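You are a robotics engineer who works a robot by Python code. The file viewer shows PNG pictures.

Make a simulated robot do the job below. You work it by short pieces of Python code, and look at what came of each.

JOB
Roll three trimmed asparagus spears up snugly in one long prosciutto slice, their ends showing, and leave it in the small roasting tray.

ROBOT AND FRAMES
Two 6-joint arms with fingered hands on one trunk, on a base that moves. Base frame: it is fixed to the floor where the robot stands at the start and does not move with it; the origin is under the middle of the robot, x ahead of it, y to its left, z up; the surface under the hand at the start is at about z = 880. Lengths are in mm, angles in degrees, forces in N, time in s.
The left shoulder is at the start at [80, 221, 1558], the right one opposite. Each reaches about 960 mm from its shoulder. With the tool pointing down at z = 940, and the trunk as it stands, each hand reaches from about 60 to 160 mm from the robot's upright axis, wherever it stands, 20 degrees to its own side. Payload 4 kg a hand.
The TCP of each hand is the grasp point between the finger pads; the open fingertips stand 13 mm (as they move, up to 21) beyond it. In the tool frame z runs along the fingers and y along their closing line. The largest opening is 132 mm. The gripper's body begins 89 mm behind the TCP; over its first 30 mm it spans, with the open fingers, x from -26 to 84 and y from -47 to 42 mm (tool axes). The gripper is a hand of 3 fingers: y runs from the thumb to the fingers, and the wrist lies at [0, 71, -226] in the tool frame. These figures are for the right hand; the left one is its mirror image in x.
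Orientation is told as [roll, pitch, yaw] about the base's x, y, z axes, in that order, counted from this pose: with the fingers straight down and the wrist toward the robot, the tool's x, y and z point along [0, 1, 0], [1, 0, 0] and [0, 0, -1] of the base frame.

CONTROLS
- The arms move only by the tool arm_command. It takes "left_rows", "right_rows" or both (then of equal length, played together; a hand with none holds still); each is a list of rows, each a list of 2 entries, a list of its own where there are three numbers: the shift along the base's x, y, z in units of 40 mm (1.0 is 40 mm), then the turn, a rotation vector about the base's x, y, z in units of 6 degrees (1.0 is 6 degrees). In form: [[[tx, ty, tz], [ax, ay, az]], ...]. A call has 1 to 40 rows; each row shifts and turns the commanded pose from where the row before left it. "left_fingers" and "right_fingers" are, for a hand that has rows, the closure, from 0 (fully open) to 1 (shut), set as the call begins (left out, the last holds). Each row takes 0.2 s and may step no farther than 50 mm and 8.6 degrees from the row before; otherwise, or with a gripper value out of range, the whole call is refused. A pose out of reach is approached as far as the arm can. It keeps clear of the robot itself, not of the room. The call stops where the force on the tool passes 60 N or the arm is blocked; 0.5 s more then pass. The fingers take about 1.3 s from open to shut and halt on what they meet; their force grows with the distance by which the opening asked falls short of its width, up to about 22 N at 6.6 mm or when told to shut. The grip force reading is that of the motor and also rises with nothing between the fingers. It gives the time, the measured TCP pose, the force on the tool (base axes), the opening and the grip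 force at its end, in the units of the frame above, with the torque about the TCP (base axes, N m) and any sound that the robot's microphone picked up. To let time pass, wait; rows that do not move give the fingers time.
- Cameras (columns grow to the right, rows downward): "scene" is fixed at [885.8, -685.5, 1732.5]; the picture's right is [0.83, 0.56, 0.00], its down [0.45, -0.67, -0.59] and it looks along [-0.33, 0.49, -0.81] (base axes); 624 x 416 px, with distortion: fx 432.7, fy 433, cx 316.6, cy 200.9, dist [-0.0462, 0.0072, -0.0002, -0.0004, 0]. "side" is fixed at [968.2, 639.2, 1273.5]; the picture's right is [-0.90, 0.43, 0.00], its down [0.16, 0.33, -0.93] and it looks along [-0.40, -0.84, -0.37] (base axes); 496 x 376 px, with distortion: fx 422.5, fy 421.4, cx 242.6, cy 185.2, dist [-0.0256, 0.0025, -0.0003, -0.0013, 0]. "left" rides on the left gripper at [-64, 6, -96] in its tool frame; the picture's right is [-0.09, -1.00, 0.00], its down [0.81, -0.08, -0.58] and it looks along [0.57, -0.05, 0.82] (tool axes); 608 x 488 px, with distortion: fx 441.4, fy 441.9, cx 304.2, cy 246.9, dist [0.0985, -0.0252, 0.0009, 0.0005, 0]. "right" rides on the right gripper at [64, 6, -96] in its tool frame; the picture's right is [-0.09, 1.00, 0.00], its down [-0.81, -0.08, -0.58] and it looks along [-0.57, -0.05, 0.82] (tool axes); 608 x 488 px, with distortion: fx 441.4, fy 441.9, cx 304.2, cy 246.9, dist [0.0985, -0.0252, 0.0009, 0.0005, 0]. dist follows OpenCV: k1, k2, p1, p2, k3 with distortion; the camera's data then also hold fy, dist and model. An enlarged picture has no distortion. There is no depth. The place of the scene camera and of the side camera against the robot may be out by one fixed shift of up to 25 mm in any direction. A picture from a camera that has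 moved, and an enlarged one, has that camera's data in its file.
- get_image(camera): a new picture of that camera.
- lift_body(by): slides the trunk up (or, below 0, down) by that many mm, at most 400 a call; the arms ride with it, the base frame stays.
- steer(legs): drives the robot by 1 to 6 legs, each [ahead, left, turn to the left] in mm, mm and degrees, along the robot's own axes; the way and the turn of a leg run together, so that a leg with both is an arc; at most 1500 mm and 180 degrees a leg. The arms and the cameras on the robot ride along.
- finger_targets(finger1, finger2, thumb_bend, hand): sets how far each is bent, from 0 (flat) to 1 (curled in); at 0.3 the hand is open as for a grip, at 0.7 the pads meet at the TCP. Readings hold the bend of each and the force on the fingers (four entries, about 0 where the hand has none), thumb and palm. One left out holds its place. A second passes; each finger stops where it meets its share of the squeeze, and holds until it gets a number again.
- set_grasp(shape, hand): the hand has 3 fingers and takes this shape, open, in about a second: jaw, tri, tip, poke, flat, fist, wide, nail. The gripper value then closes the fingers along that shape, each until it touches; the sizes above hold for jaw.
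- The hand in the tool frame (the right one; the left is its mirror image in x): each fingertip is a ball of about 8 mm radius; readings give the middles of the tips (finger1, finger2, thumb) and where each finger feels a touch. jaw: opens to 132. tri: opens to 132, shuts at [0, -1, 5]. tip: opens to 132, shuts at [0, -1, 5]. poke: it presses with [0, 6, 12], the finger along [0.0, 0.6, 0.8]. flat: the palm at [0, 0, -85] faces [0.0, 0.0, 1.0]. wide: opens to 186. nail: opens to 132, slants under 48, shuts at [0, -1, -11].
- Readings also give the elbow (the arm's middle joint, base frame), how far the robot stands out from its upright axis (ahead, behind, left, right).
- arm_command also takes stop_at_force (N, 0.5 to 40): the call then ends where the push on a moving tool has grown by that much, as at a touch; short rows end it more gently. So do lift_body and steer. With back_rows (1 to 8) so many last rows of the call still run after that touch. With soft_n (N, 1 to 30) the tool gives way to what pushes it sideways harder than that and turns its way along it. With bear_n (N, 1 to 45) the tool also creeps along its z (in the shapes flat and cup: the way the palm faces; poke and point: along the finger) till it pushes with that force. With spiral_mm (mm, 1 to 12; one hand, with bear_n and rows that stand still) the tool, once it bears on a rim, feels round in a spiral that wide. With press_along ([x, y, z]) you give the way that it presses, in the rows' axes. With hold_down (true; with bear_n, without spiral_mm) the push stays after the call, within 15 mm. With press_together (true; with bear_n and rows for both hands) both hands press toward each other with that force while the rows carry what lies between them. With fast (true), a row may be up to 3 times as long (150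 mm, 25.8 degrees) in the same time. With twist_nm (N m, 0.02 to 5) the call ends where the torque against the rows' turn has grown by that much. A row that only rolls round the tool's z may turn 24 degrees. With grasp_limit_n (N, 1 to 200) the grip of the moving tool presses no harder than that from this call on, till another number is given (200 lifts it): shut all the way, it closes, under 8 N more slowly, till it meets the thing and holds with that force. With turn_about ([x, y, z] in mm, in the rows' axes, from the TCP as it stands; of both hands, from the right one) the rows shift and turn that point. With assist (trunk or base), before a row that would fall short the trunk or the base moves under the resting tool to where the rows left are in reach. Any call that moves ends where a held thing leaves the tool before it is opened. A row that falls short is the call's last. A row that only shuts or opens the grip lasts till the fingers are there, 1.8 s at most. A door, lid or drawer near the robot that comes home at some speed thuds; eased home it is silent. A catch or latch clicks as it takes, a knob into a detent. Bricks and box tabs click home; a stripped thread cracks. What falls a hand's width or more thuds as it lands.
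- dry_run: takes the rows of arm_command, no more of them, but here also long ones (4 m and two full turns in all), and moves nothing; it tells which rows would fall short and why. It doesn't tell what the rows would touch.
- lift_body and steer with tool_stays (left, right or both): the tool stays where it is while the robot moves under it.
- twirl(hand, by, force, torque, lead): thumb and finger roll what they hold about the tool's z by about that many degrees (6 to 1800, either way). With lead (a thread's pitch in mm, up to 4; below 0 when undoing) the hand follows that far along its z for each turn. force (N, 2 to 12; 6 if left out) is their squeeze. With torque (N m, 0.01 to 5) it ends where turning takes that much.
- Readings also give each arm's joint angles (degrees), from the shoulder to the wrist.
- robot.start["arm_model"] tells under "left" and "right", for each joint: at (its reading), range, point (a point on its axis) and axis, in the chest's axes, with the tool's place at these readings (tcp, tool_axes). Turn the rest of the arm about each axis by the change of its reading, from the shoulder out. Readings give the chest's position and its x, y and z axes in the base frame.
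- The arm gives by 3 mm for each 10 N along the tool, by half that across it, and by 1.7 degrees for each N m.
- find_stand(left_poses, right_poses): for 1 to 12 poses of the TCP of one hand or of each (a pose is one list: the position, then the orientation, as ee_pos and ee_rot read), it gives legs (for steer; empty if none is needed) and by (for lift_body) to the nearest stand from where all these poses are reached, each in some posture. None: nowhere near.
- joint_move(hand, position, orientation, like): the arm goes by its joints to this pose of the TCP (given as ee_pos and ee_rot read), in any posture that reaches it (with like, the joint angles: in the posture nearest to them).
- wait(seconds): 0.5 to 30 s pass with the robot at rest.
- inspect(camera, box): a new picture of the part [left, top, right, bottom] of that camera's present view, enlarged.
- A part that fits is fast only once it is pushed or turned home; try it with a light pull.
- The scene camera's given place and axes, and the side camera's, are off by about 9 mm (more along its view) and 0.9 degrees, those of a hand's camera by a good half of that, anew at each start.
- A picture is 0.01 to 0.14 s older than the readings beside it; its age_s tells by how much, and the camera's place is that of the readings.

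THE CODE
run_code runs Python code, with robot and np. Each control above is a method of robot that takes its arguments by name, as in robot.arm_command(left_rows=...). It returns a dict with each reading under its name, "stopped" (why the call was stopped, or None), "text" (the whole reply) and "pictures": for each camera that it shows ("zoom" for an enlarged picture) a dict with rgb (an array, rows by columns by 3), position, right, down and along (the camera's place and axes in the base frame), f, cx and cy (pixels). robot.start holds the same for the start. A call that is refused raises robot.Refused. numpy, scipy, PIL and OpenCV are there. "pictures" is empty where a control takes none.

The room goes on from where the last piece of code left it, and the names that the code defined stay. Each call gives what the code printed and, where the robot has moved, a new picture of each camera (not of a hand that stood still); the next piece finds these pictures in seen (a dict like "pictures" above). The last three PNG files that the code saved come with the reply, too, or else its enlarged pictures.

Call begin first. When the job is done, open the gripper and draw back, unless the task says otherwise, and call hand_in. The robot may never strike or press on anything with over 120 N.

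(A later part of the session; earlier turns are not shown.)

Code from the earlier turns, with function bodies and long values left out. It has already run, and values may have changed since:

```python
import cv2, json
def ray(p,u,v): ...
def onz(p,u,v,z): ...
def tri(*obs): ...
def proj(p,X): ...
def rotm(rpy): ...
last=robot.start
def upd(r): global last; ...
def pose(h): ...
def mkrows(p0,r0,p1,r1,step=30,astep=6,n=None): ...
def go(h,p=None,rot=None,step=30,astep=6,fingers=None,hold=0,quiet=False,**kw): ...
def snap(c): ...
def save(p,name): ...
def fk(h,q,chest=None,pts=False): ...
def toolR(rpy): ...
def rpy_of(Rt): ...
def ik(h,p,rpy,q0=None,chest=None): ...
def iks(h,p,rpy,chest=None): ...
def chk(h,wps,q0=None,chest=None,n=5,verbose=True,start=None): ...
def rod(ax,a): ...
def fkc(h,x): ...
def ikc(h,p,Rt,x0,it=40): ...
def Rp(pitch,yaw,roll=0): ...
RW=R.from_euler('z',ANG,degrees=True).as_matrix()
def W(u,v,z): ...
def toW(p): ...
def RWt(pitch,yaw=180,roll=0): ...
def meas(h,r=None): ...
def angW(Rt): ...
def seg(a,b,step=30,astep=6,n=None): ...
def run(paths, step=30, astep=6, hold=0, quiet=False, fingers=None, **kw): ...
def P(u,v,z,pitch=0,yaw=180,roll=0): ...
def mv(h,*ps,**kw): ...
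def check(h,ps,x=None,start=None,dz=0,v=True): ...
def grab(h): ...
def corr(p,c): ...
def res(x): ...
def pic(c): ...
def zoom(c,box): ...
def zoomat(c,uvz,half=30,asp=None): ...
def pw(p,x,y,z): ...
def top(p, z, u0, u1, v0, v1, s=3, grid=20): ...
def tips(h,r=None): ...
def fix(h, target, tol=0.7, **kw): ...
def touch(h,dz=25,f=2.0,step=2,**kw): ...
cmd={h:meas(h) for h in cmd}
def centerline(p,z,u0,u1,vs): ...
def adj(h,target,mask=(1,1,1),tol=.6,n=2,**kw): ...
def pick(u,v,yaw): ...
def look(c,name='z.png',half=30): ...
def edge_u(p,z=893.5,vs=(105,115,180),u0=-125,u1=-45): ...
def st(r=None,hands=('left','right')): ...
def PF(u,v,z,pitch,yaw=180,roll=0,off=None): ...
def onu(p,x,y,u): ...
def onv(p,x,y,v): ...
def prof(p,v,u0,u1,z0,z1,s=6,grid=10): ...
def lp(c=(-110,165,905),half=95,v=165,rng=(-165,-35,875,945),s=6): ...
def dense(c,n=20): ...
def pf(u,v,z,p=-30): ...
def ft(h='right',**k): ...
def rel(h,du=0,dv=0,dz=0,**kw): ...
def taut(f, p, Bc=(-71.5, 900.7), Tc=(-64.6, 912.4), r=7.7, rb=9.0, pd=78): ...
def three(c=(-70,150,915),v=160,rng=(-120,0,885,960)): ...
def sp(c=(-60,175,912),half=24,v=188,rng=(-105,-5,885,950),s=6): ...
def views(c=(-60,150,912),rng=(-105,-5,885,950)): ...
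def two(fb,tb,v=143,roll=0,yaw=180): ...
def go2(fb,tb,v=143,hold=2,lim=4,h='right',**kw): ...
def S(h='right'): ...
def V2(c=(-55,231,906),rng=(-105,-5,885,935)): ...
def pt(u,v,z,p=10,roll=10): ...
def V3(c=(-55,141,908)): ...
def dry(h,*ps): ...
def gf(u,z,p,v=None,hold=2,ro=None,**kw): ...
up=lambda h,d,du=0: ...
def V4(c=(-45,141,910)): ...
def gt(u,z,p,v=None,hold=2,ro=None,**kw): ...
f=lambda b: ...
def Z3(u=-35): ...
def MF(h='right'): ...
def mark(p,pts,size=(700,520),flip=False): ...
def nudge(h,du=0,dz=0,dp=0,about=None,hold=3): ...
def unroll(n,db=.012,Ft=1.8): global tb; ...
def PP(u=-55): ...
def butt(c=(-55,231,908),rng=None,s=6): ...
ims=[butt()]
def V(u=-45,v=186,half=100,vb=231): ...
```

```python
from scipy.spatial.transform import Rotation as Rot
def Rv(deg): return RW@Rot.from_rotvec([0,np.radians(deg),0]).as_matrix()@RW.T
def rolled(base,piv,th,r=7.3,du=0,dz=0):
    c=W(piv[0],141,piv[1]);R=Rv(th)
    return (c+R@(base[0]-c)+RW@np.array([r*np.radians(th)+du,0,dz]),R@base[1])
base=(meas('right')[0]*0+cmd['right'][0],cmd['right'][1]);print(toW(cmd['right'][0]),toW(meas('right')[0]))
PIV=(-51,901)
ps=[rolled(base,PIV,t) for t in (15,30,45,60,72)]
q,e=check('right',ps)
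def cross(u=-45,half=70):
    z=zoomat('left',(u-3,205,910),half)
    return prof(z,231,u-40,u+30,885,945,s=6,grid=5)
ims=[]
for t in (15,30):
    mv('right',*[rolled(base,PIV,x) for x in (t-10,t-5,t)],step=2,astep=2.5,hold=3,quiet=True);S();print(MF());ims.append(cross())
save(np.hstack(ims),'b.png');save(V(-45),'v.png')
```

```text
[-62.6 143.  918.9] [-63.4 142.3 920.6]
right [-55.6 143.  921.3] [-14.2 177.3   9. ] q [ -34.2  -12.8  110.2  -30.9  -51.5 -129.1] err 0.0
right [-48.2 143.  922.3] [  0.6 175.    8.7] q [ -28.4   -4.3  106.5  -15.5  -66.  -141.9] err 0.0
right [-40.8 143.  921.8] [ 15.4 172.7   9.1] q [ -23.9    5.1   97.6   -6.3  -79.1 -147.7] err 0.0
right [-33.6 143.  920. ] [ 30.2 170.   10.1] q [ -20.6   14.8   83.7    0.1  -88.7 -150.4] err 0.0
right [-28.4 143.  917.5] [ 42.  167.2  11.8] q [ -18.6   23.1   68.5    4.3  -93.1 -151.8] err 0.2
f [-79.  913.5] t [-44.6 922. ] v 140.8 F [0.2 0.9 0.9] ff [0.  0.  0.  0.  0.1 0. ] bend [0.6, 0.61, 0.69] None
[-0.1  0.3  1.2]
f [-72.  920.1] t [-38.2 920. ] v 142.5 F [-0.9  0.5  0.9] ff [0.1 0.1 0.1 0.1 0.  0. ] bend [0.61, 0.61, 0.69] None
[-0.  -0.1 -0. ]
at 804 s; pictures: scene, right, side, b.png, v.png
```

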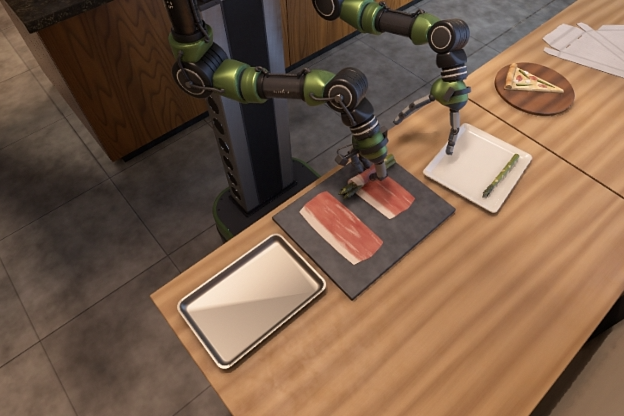

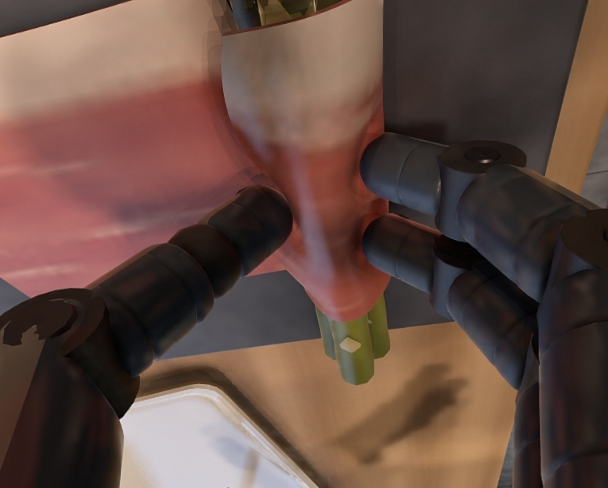

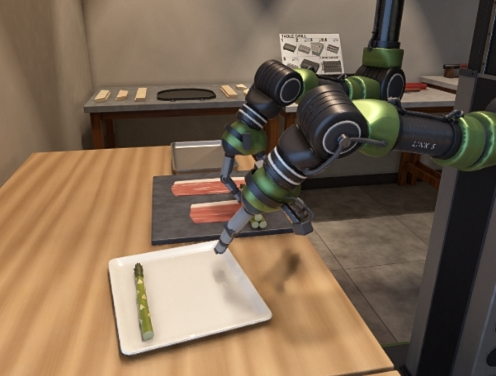

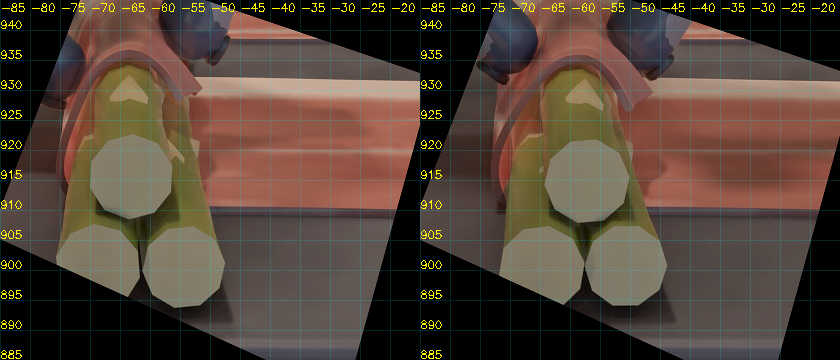

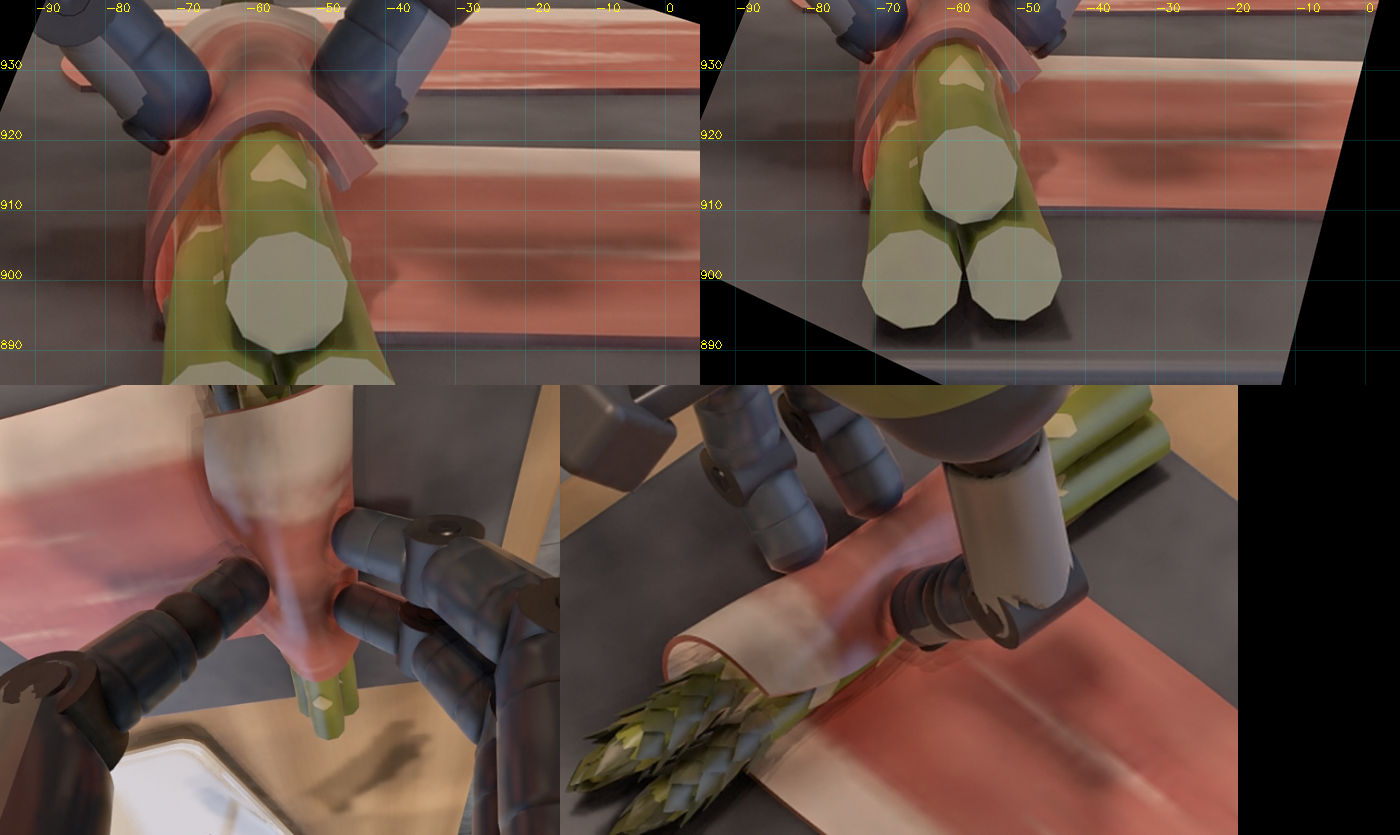

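```python
p,f=two((-88,950),(-22,950),v=212)
mv('right',nudge('right',0,4),step=2,quiet=True)
ft(thumb_bend=.55)
mv('right',P(-45,130,955,0,180,14),step=8,hold=1,quiet=True);S()
im=cross(-50);
mv('left',P(-48,300,968,0,-165,-20),P(-55,245,965,0,-176,-4),fingers=f,hold=2,grasp_limit_n=10,quiet=True)
mv('left',p,step=8,stop_at_force=5,hold=2,quiet=True);S('left')
save(np.hstack([im,butt()]),'b.png')
```

```text
R uvz [-47.4 141.3 931.8] pyr [  0.4 176.    9.5] F [ 0.4 -0.2 -0.8] w 43.0 gf 0.2 ff [0.0, 0.0, 0.0, 0.1, 0.0, 0.1] | cmd [-47.4 141.3 931.8]
STOPPED stopped in row 3 (right hand): the held thing left the tool; the commanded pose is now the measured one
f [-70.4 927.7] t [-14.1 927.4] v 139.3 F [ 0.4 -0.2 -0.8] ff [0.  0.  0.  0.1 0.  0.1] bend [0.61, 0.61, 0.55] stopped in row 3 (right hand): the held thing left the tool; the commanded pose is now the measured one
f [-86.8 950.6] t [-21.3 952.1] v 213.9 F [-0.9 -0.5  0.1] ff [0.  0.  0.  0.  0.1 0.1] bend [0.55, 0.55, 0.55] None
Traceback (most recent call last):
  File "code136", line 8, in <module>
    save(np.hstack([im,butt()]),'b.png')
         ~~~~~~~~~^^^^^^^^^^^^^
ValueError: all the input array dimensions except for the concatenation axis must match exactly, but along dimension 0, the array at index 0 has size 360 and the array at index 1 has size 300
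at 812 s; pictures: scene, right, left, side, 1406_zoom.png, 1410_zoom.png
```

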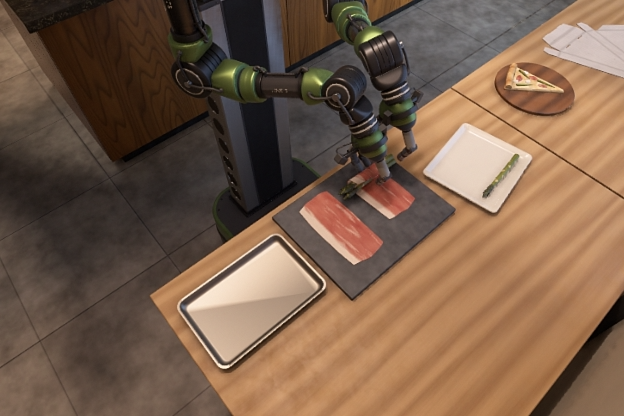

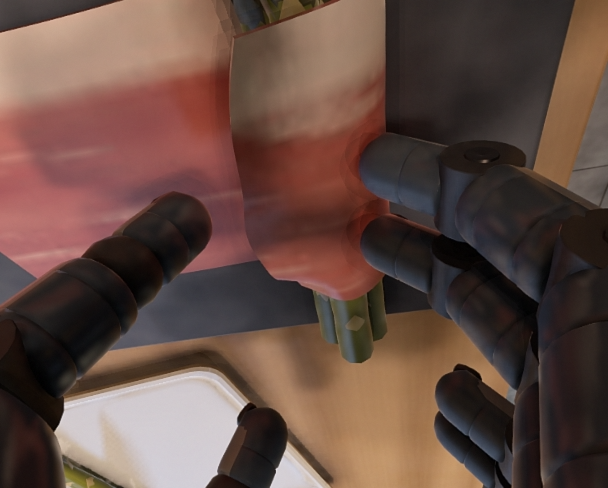

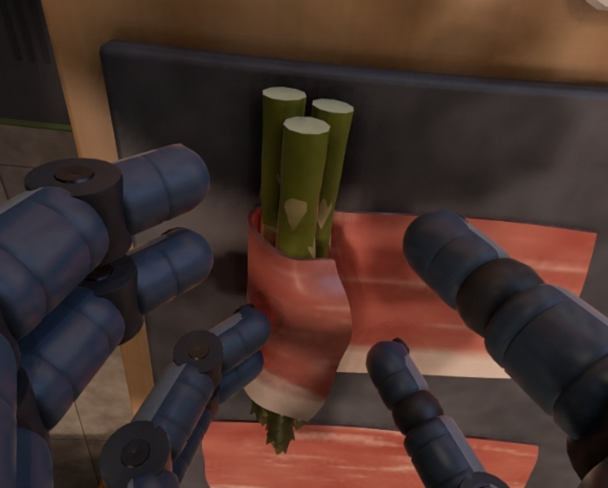

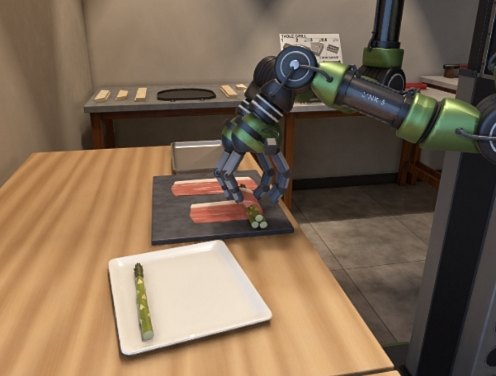

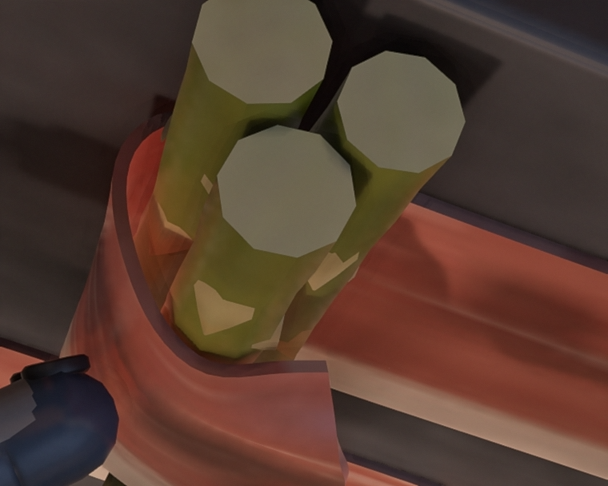

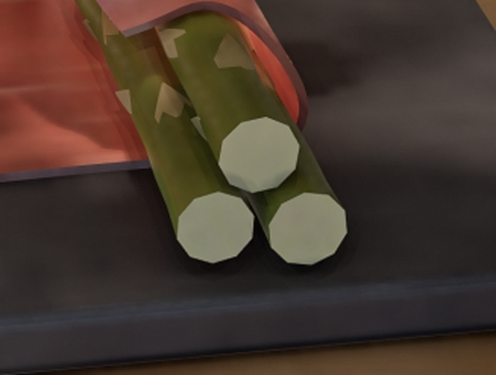

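```python
_mv=mv
def mv(h,*ps,**kw):
    r=None
    for p in ([ps] if len(ps)==1 else [ps]):
        r=_mv(h,*ps,**kw)
    k=0
    while r['stopped'] and 'left the tool' in r['stopped'] and k<3:
        k+=1;c=cmd[h][0]
        i=len(ps)-1
        if len(ps)>1:
            d=[np.linalg.norm(p[0]-c) for p in ps];i=min(int(np.argmin(d))+1,len(ps)-1)
        kw2={a:b for a,b in kw.items() if a!='fingers'}
        r=_mv(h,*ps[i:],**kw2)
    return r
RO=13;VR=138
FS=np.array(last['right_fingertips'])[:2].mean(0)
gf(-73,930,0,step=3,astep=2)
print(butt((-55,231,908)).shape)
b0=butt()
p,f=two((-88,903),(-22,903),v=212)
mv('left',(p[0]+np.array([0,0,15]),p[1]),step=8,stop_at_force=5,quiet=True)
mv('left',p,step=3,stop_at_force=4,hold=2,quiet=True);S('left')
save(np.hstack([b0,butt()]),'b.png')
```

```text
f [-73.1 927.6] t [-16.7 928.5] v 137.3 F [-1.  -0.3 -0.4] ff [0.  0.1 0.  0.  0.  0. ] bend [0.61, 0.61, 0.55] None
(300, 390, 3)
f [-89.  903.3] t [-23.5 904.8] v 213.1 F [-0.1 -0.1 -0.3] ff [0.  0.  0.  0.1 0.1 0.1] bend [0.55, 0.55, 0.55] None
at 816 s; pictures: scene, right, left, side, b.png
```

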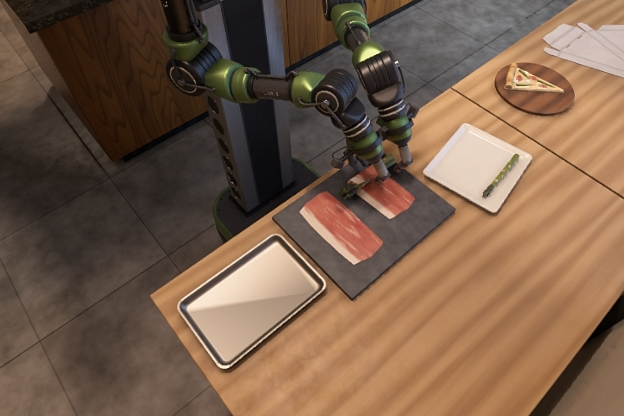

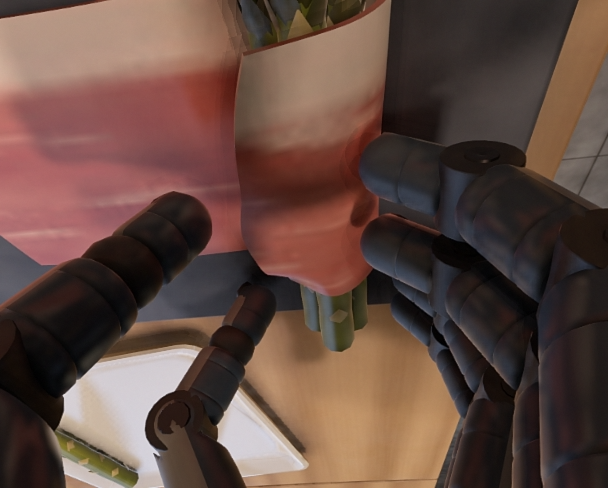

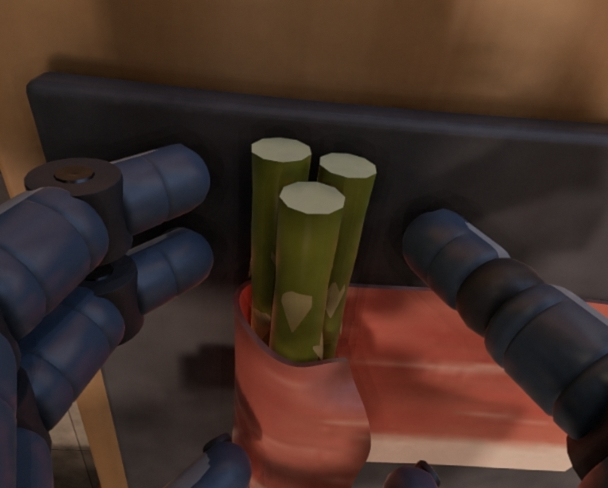

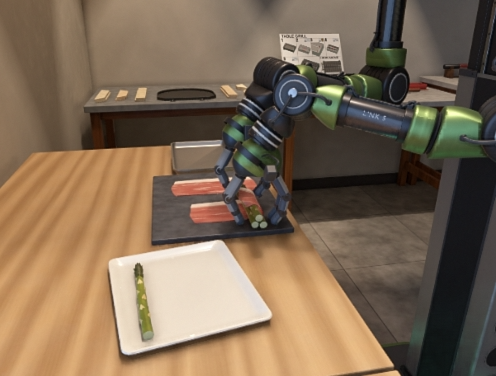

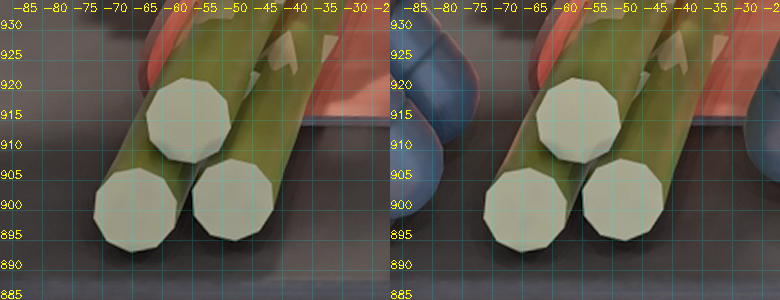

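```python
mv('left',nudge('left',.5,-1.2),fingers=.85,hold=12,grasp_limit_n=8,quiet=True);upd(robot.wait(seconds=1));S('left');print(last['left_width'],last['left_finger_force'])
gf(-84,925,-5,step=3)
ft(thumb_bend=.40)
gf(-88,904,-8,step=4,hold=1)
ims=[butt()]
r=run({'left':[nudge('left',6)],'right':[nudge('right',10)]},step=1.5,hold=1,quiet=True);S('left');S()
r=run({'left':[nudge('left',7)],'right':[nudge('right',9,1.5)]},step=1.5,hold=1,quiet=True);S('left');S()
gf(-63,908.5,-18,step=1.5,hold=3);print(MF())
save(V4((-35,141,910)),'v.png');save(PP(-35),'p.png')
```

```text
f [-74.2 904.3] t [-34.7 905.2] v 210.8 F [0.  1.1 3.8] ff [2.3 3.6 0.  0.1 5.9 0. ] bend [0.63, 0.63, 0.62] None
26.9 7.6
f [-84.1 923.9] t [-28.  929.4] v 135.4 F [ 0.9  0.1 -0.1] ff [0. 0. 0. 0. 0. 0.] bend [0.61, 0.61, 0.55] None
f [-88.2 904.7] t [ -9.3 915.5] v 134.8 F [-0.1  0.2  3.3] ff [2.7 0.1 0.  0.  0.  0.1] bend [0.61, 0.61, 0.4] None
f [-68.4 904.9] t [-28.1 905.9] v 212.7 F [-0.6  1.8  6.7] ff [3.  3.  0.  0.1 3.8 0. ] bend [0.63, 0.63, 0.62] None
f [-78.9 904. ] t [  0.8 915.1] v 133.9 F [-1.9 -0.2  4.5] ff [3.9 0.  0.1 0.1 0.  0. ] bend [0.61, 0.61, 0.4] None
f [-61.  904.7] t [-21.  906.8] v 211.8 F [-2.   1.5  6.9] ff [2.6 3.  0.  0.  3.1 0. ] bend [0.63, 0.63, 0.62] None
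f [-70.8 904. ] t [  9.5 915. ] v 134.2 F [-0.9  0.6  1.9] ff [0.7 0.  0.1 0.  0.  0. ] bend [0.61, 0.61, 0.4] None
f [-64.2 908.6] t [ 12.4 932.7] v 131.2 F [-1.4  0.1  0.1] ff [0.  0.  0.1 0.  0.  0.1] bend [0.61, 0.61, 0.4] None
[-0.3  0.1  0.3]
at 832 s; pictures: scene, right, left, side, v.png, p.png
```

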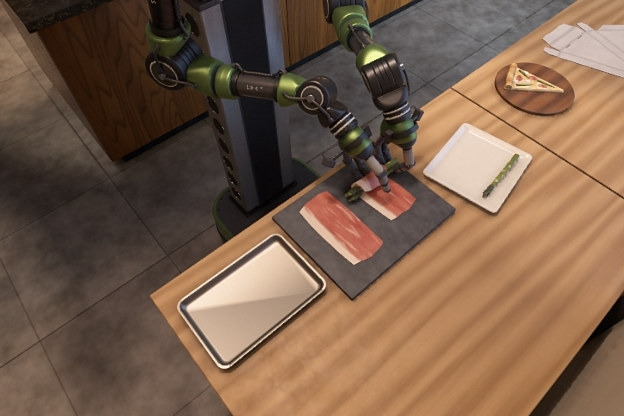

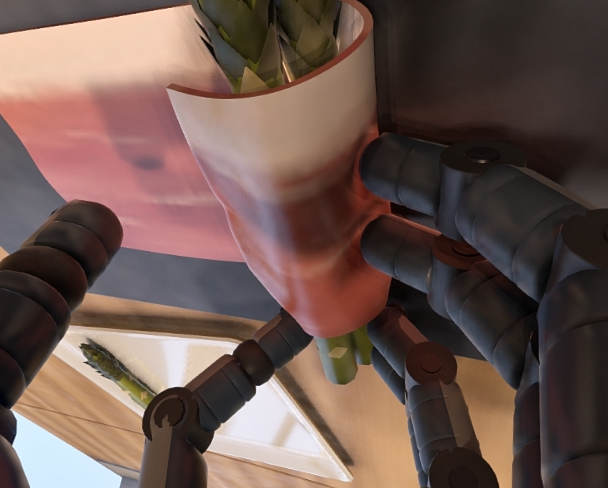

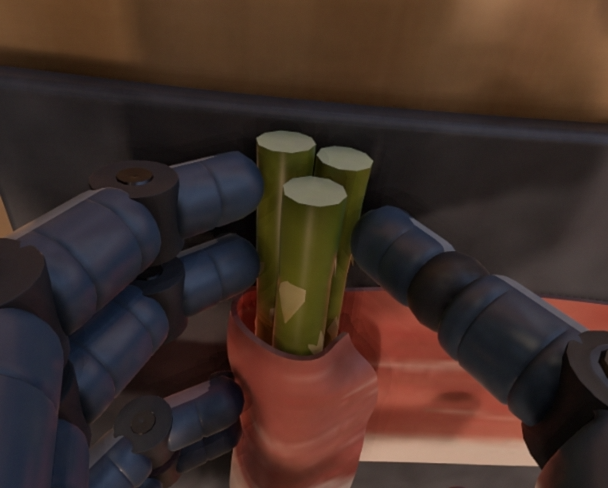

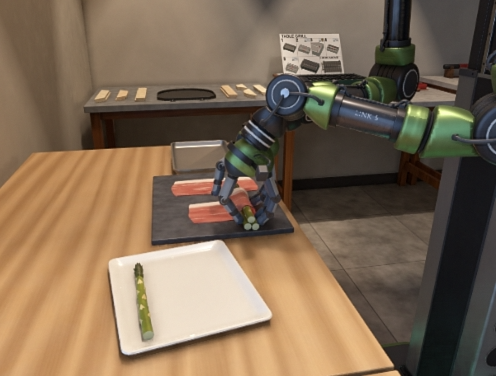

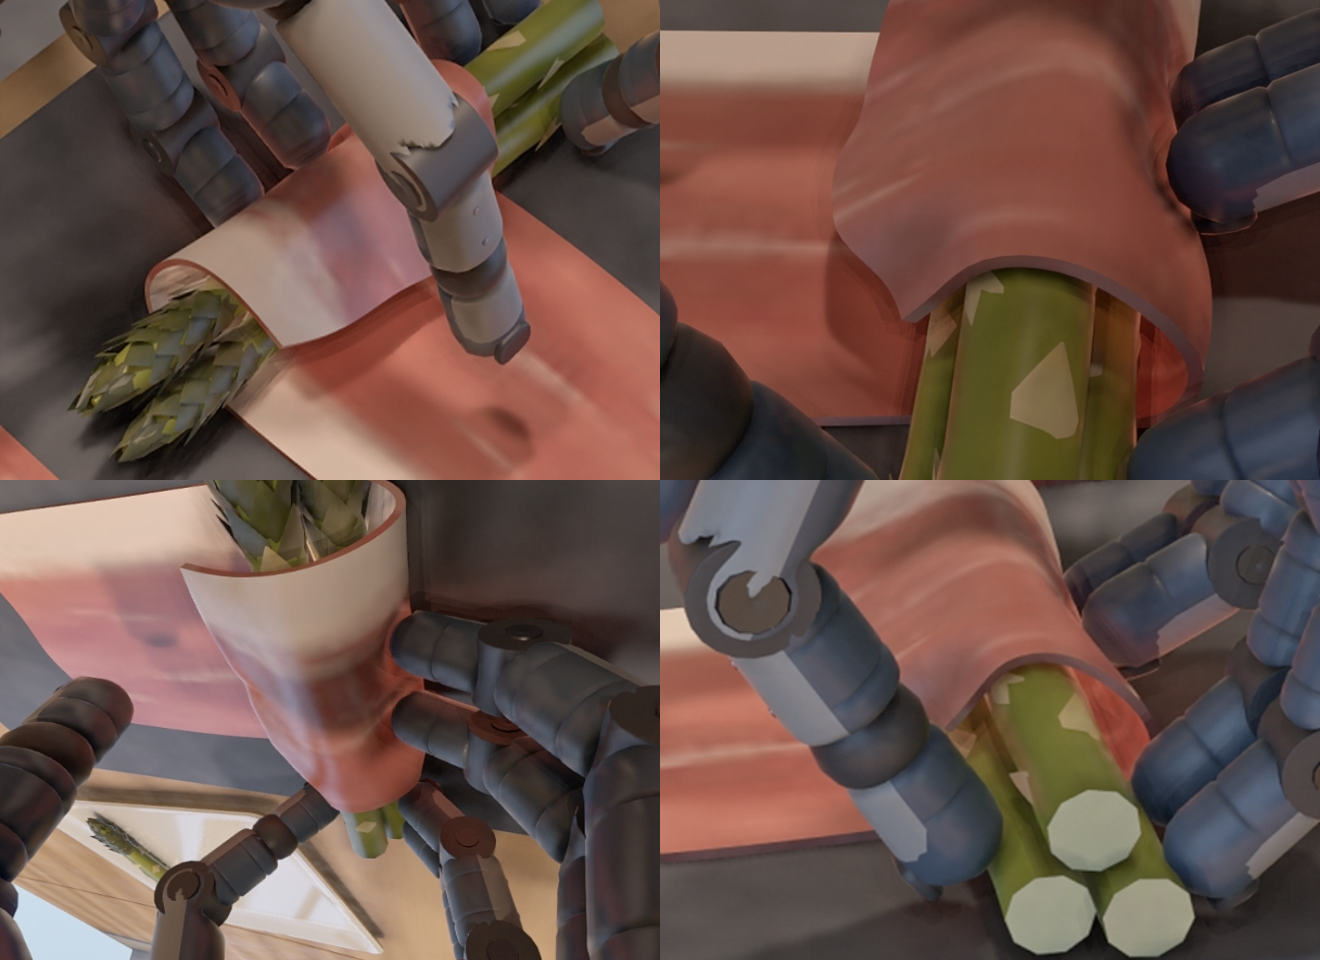

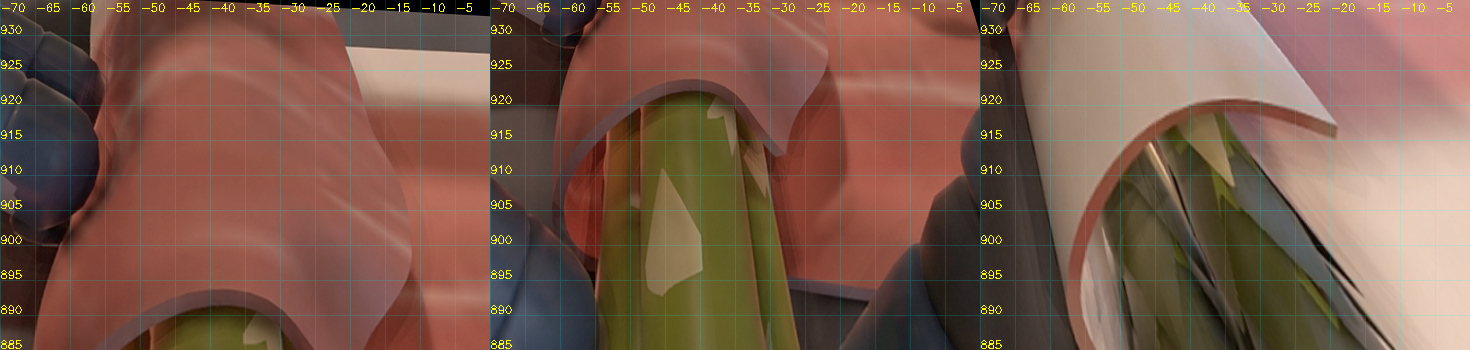

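```python
mv('left',nudge('left',0,2.2),step=1,hold=3,quiet=True);S('left');print(MF('left'))
gf(-61.5,911,-24,step=1.5,hold=3);print(MF())
ft(thumb_bend=.60);upd(robot.wait(seconds=1.2));S()
gf(-61,913,-10,v=141,step=2,astep=3)
save(V4((-32,141,910)),'v.png');save(PP(-35),'p.png')
```

```text
f [-60.8 905.3] t [-20.6 907.1] v 211.7 F [0.5 1.4 4. ] ff [2.  1.7 0.  0.  3.4 0.1] bend [0.63, 0.63, 0.62] None
[-0.6  1.4  4. ]
f [-62.  911.7] t [ 11.4 943.7] v 130.2 F [ 0.2 -0.4  0.4] ff [0.1 0.1 0.1 0.1 0.1 0. ] bend [0.61, 0.61, 0.4] None
[-0.7 -0.2  0.2]
f [-61.9 911.6] t [-16.9 931.5] v 132.9 F [-1.2 -0.3  0.2] ff [0.  0.1 0.  0.1 0.  0.1] bend [0.61, 0.61, 0.6] None
f [-60.8 912.5] t [-12.2 921.5] v 137.7 F [-1.  -0.3  1.6] ff [0.  0.  0.  0.  0.1 0. ] bend [0.61, 0.61, 0.6] None
at 841 s; pictures: scene, right, side, v.png, p.png
```

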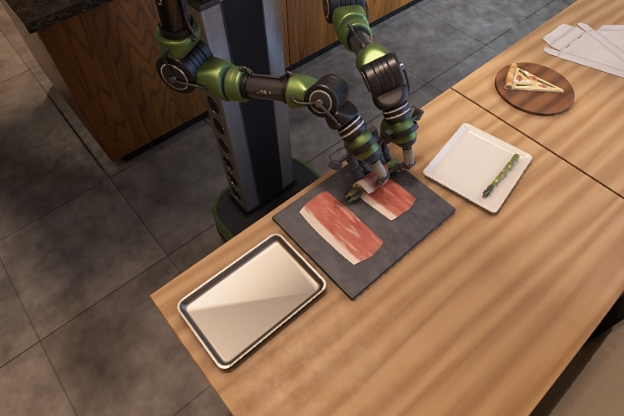

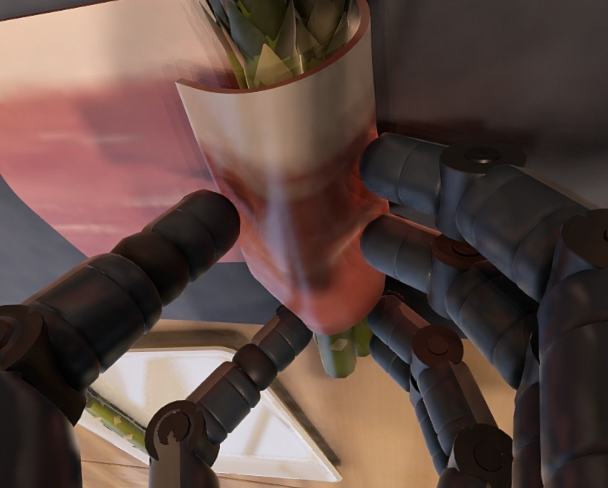

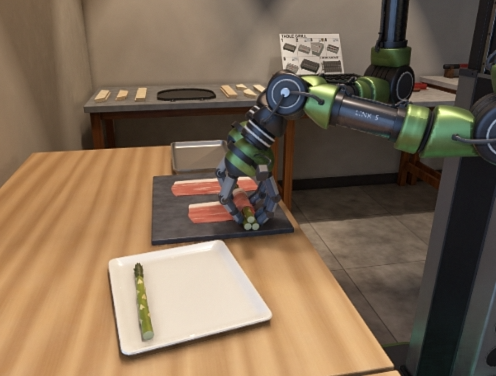

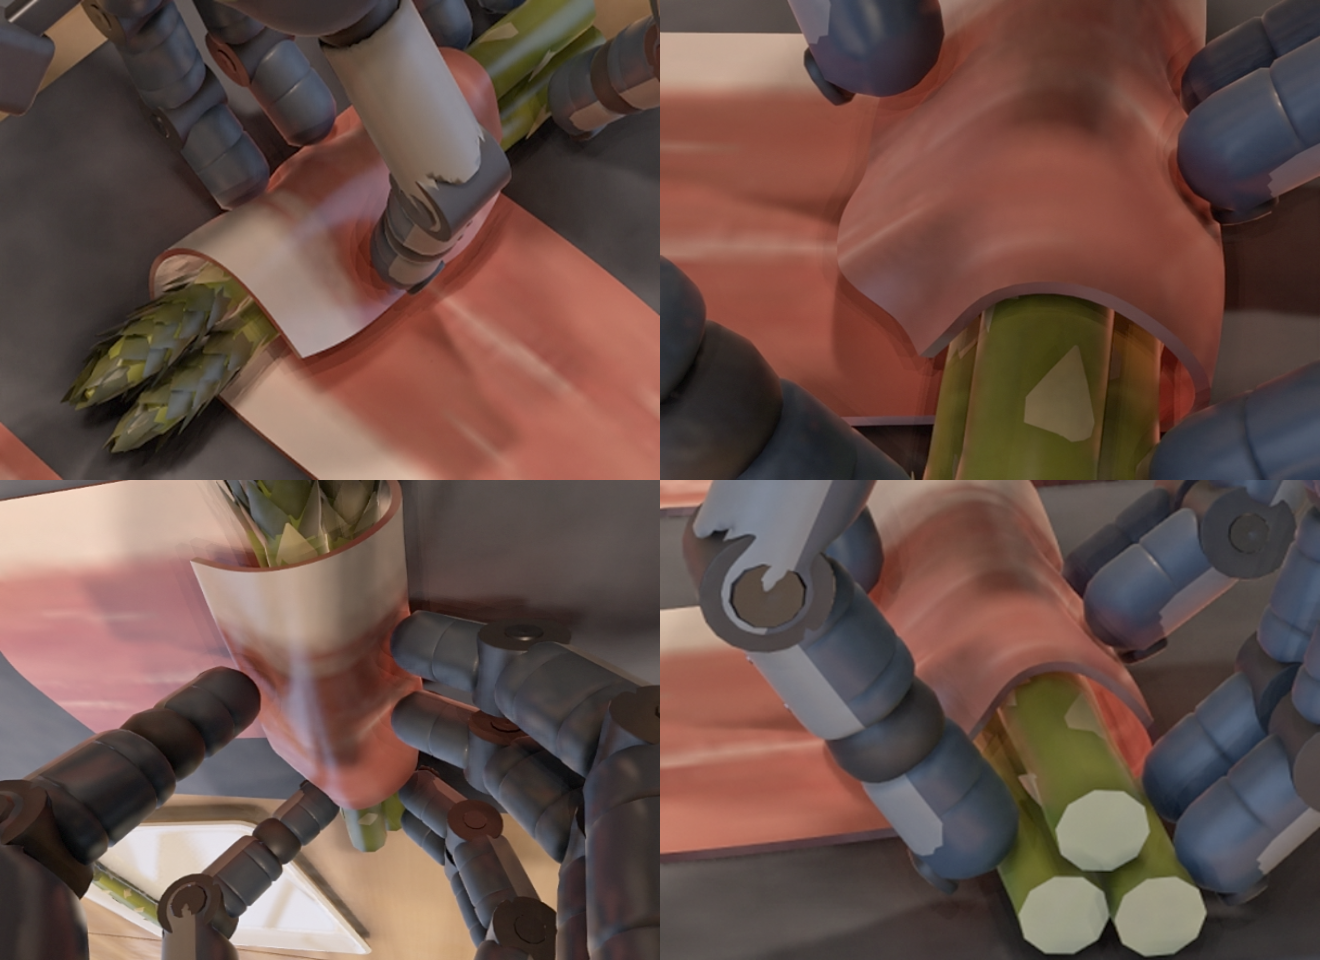

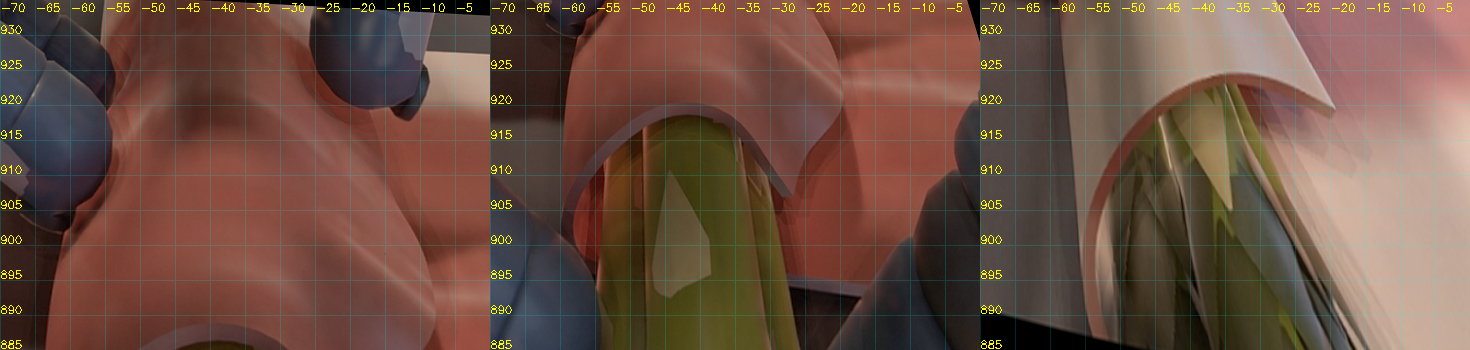

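```python
mv('left',nudge('left',0,2.2),step=1,hold=3,quiet=True);S('left');print(MF('left'))
gf(-61.5,913,0,v=139.5,step=2,astep=3)
a=Z3(-22)
gf(-62,913,8,v=138.5,step=2,astep=3,hold=3);print(MF())
save(V4((-28,141,908)),'v.png');save(np.vstack([a,Z3(-22)]),'z.png')
```

```text
f [-60.5 907. ] t [-21.7 908.3] v 212.6 F [0.3 0.2 1.8] ff [1.6 1.2 0.  0.  2.7 0. ] bend [0.64, 0.64, 0.62] None
[0.1 0.6 2.2]
f [-62.5 912. ] t [-13.  912.8] v 136.9 F [ 0.8  0.2 -0.8] ff [0.  0.  0.  0.  0.1 0. ] bend [0.61, 0.61, 0.6] None
f [-62.5 912.9] t [-13.4 906.4] v 138.6 F [ 0.5 -0.3  0.8] ff [0.  0.  0.1 0.  0.  0. ] bend [0.61, 0.61, 0.6] None
[ 0.2 -0.   0.3]
at 845 s; pictures: scene, right, side, v.png, z.png
```

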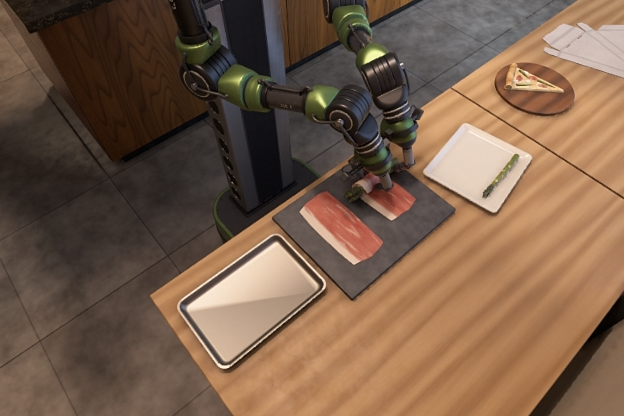

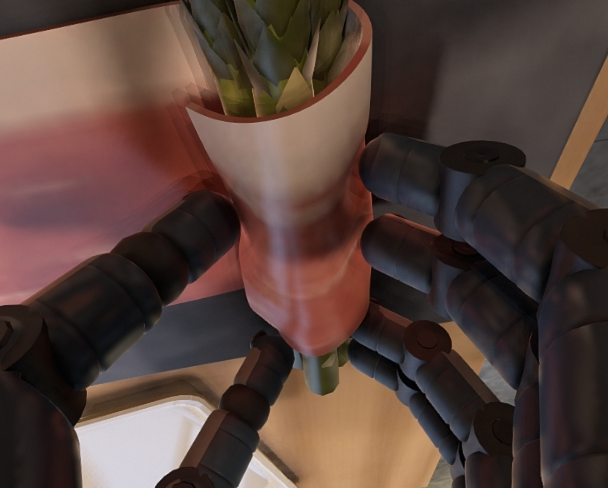

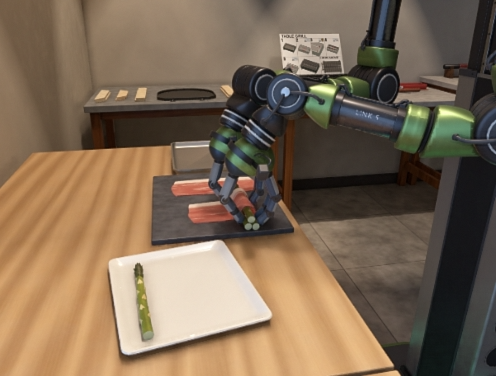

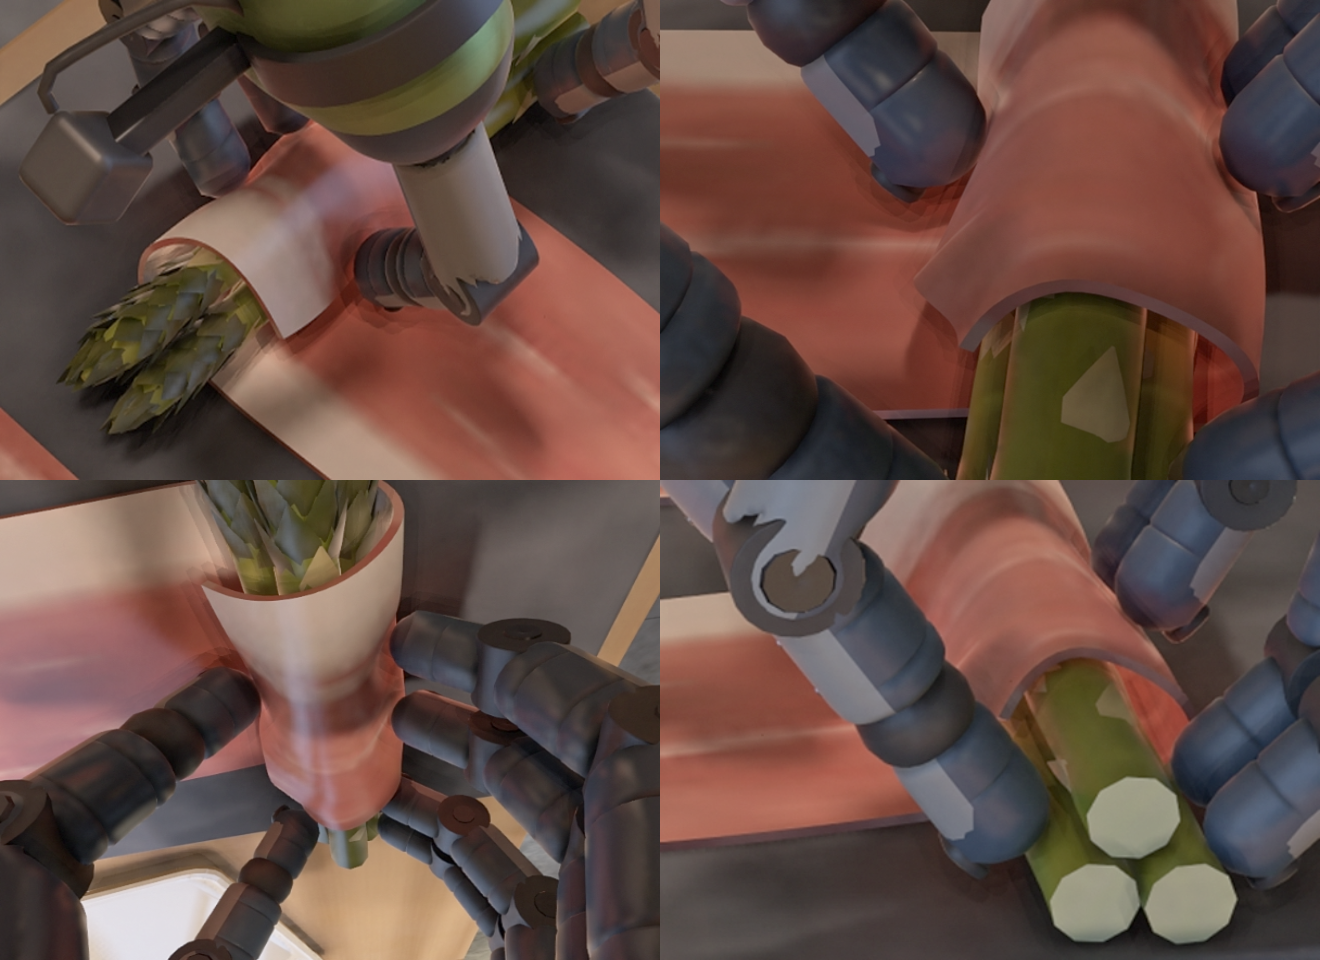

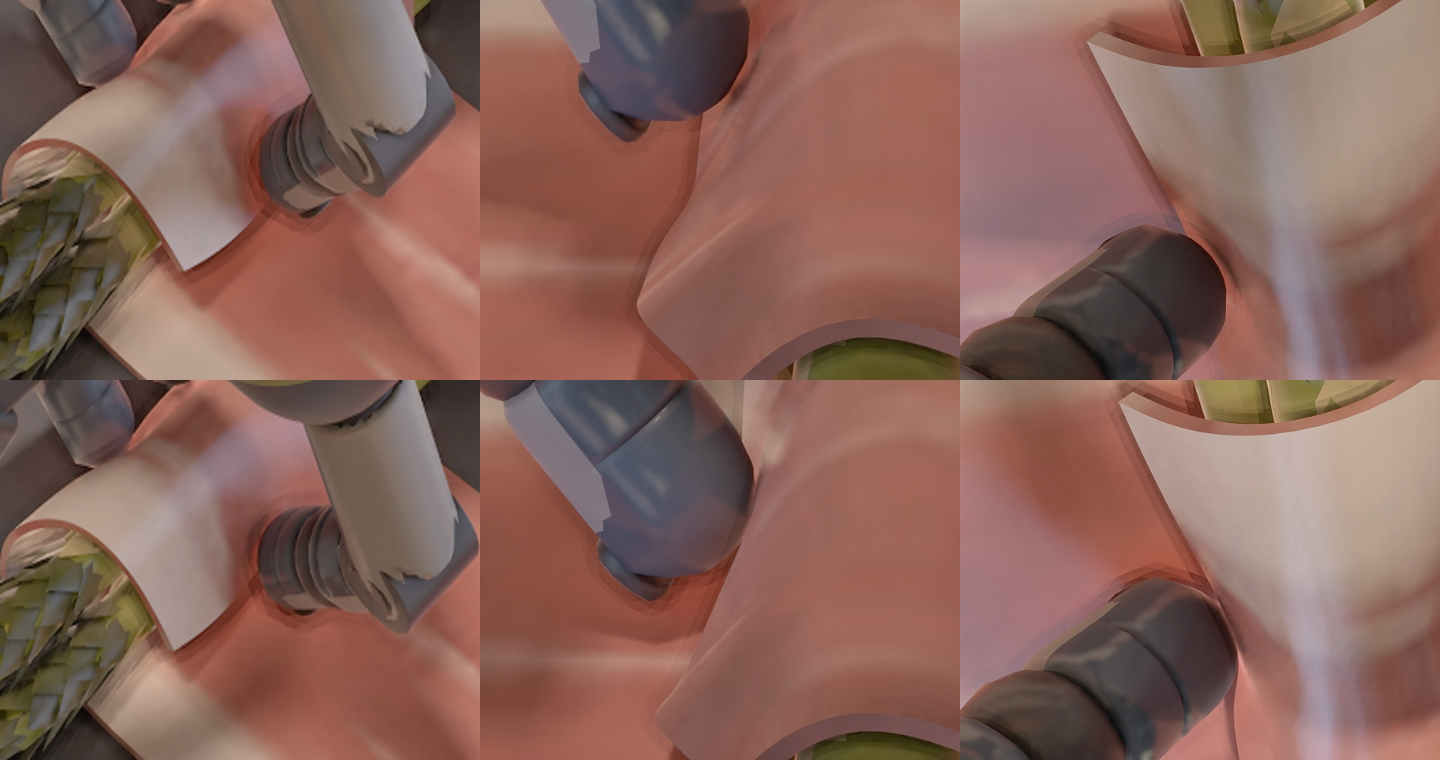

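```python
ft(thumb_bend=.585)
gf(-59,920,4,v=138.5,ro=12,step=2,astep=3,hold=0)
gf(-54,927,0,v=138.5,ro=11,step=2,astep=3,hold=3);print(MF())
RO=11;VR=138.5
def press(h,d,F,maxd=6,stp=1.):
    d=np.array(d,float);d/=np.linalg.norm(d);tot=0
    while tot<maxd:
        f=MF(h);n=-(f[0]*d[0]+f[2]*d[1])
        if n>=F: break
        mv(h,nudge(h,d[0]*stp,d[1]*stp),step=2,hold=3,quiet=True);tot+=stp
    print('pressed',tot,MF(h));S(h)
gf(-49,932,0,step=2,hold=3);print(MF())
press('right',(.4,-1),1.0,maxd=7)
S('left')
save(V4((-28,141,910)),'v.png');save(PP(-30),'p.png')
```

```text
R uvz [-35.7 136.5 922.4] pyr [  3.9 179.8  12. ] F [ 0.2 -0.7 -0.2] w 37.8 gf 0.1 ff [0.0, 0.0, 0.0, 0.1, 0.1, 0.0] | cmd [-35.7 136.5 922.4]
STOPPED stopped in row 5 (right hand): the held thing left the tool; the commanded pose is now the measured one
f [-59.8 919.9] t [ -8.  916.3] v 137.6 F [ 0.3  0.3 -0.3] ff [0.  0.  0.  0.  0.  0.1] bend [0.61, 0.61, 0.58] None
f [-55.2 926.4] t [ -3.3 926. ] v 138.1 F [ 0.1 -0.1 -0.3] ff [0.  0.1 0.  0.  0.  0.1] bend [0.61, 0.61, 0.58] None
[0.1 0.1 0.3]
f [-48.7 931.1] t [  3.2 930.7] v 137.7 F [ 0.4 -0.2 -0.3] ff [0.  0.  0.1 0.1 0.1 0.1] bend [0.61, 0.61, 0.58] None
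[-0.1  0.2 -0.3]
pressed 7.0 [-0.5 -0.1  0.8]
f [-45.7 926. ] t [  6.2 925.6] v 139.1 F [ 0.2 -0.5  0.6] ff [0.1 0.  0.  0.  0.  0.1] bend [0.61, 0.61, 0.58] None
f [-59.8 907.6] t [-21.7 908.5] v 212.7 F [0.2 0.6 2.5] ff [1.7 1.  0.  0.1 3.6 0. ] bend [0.63, 0.64, 0.62] None
at 860 s; pictures: scene, right, side, v.png, p.png
```

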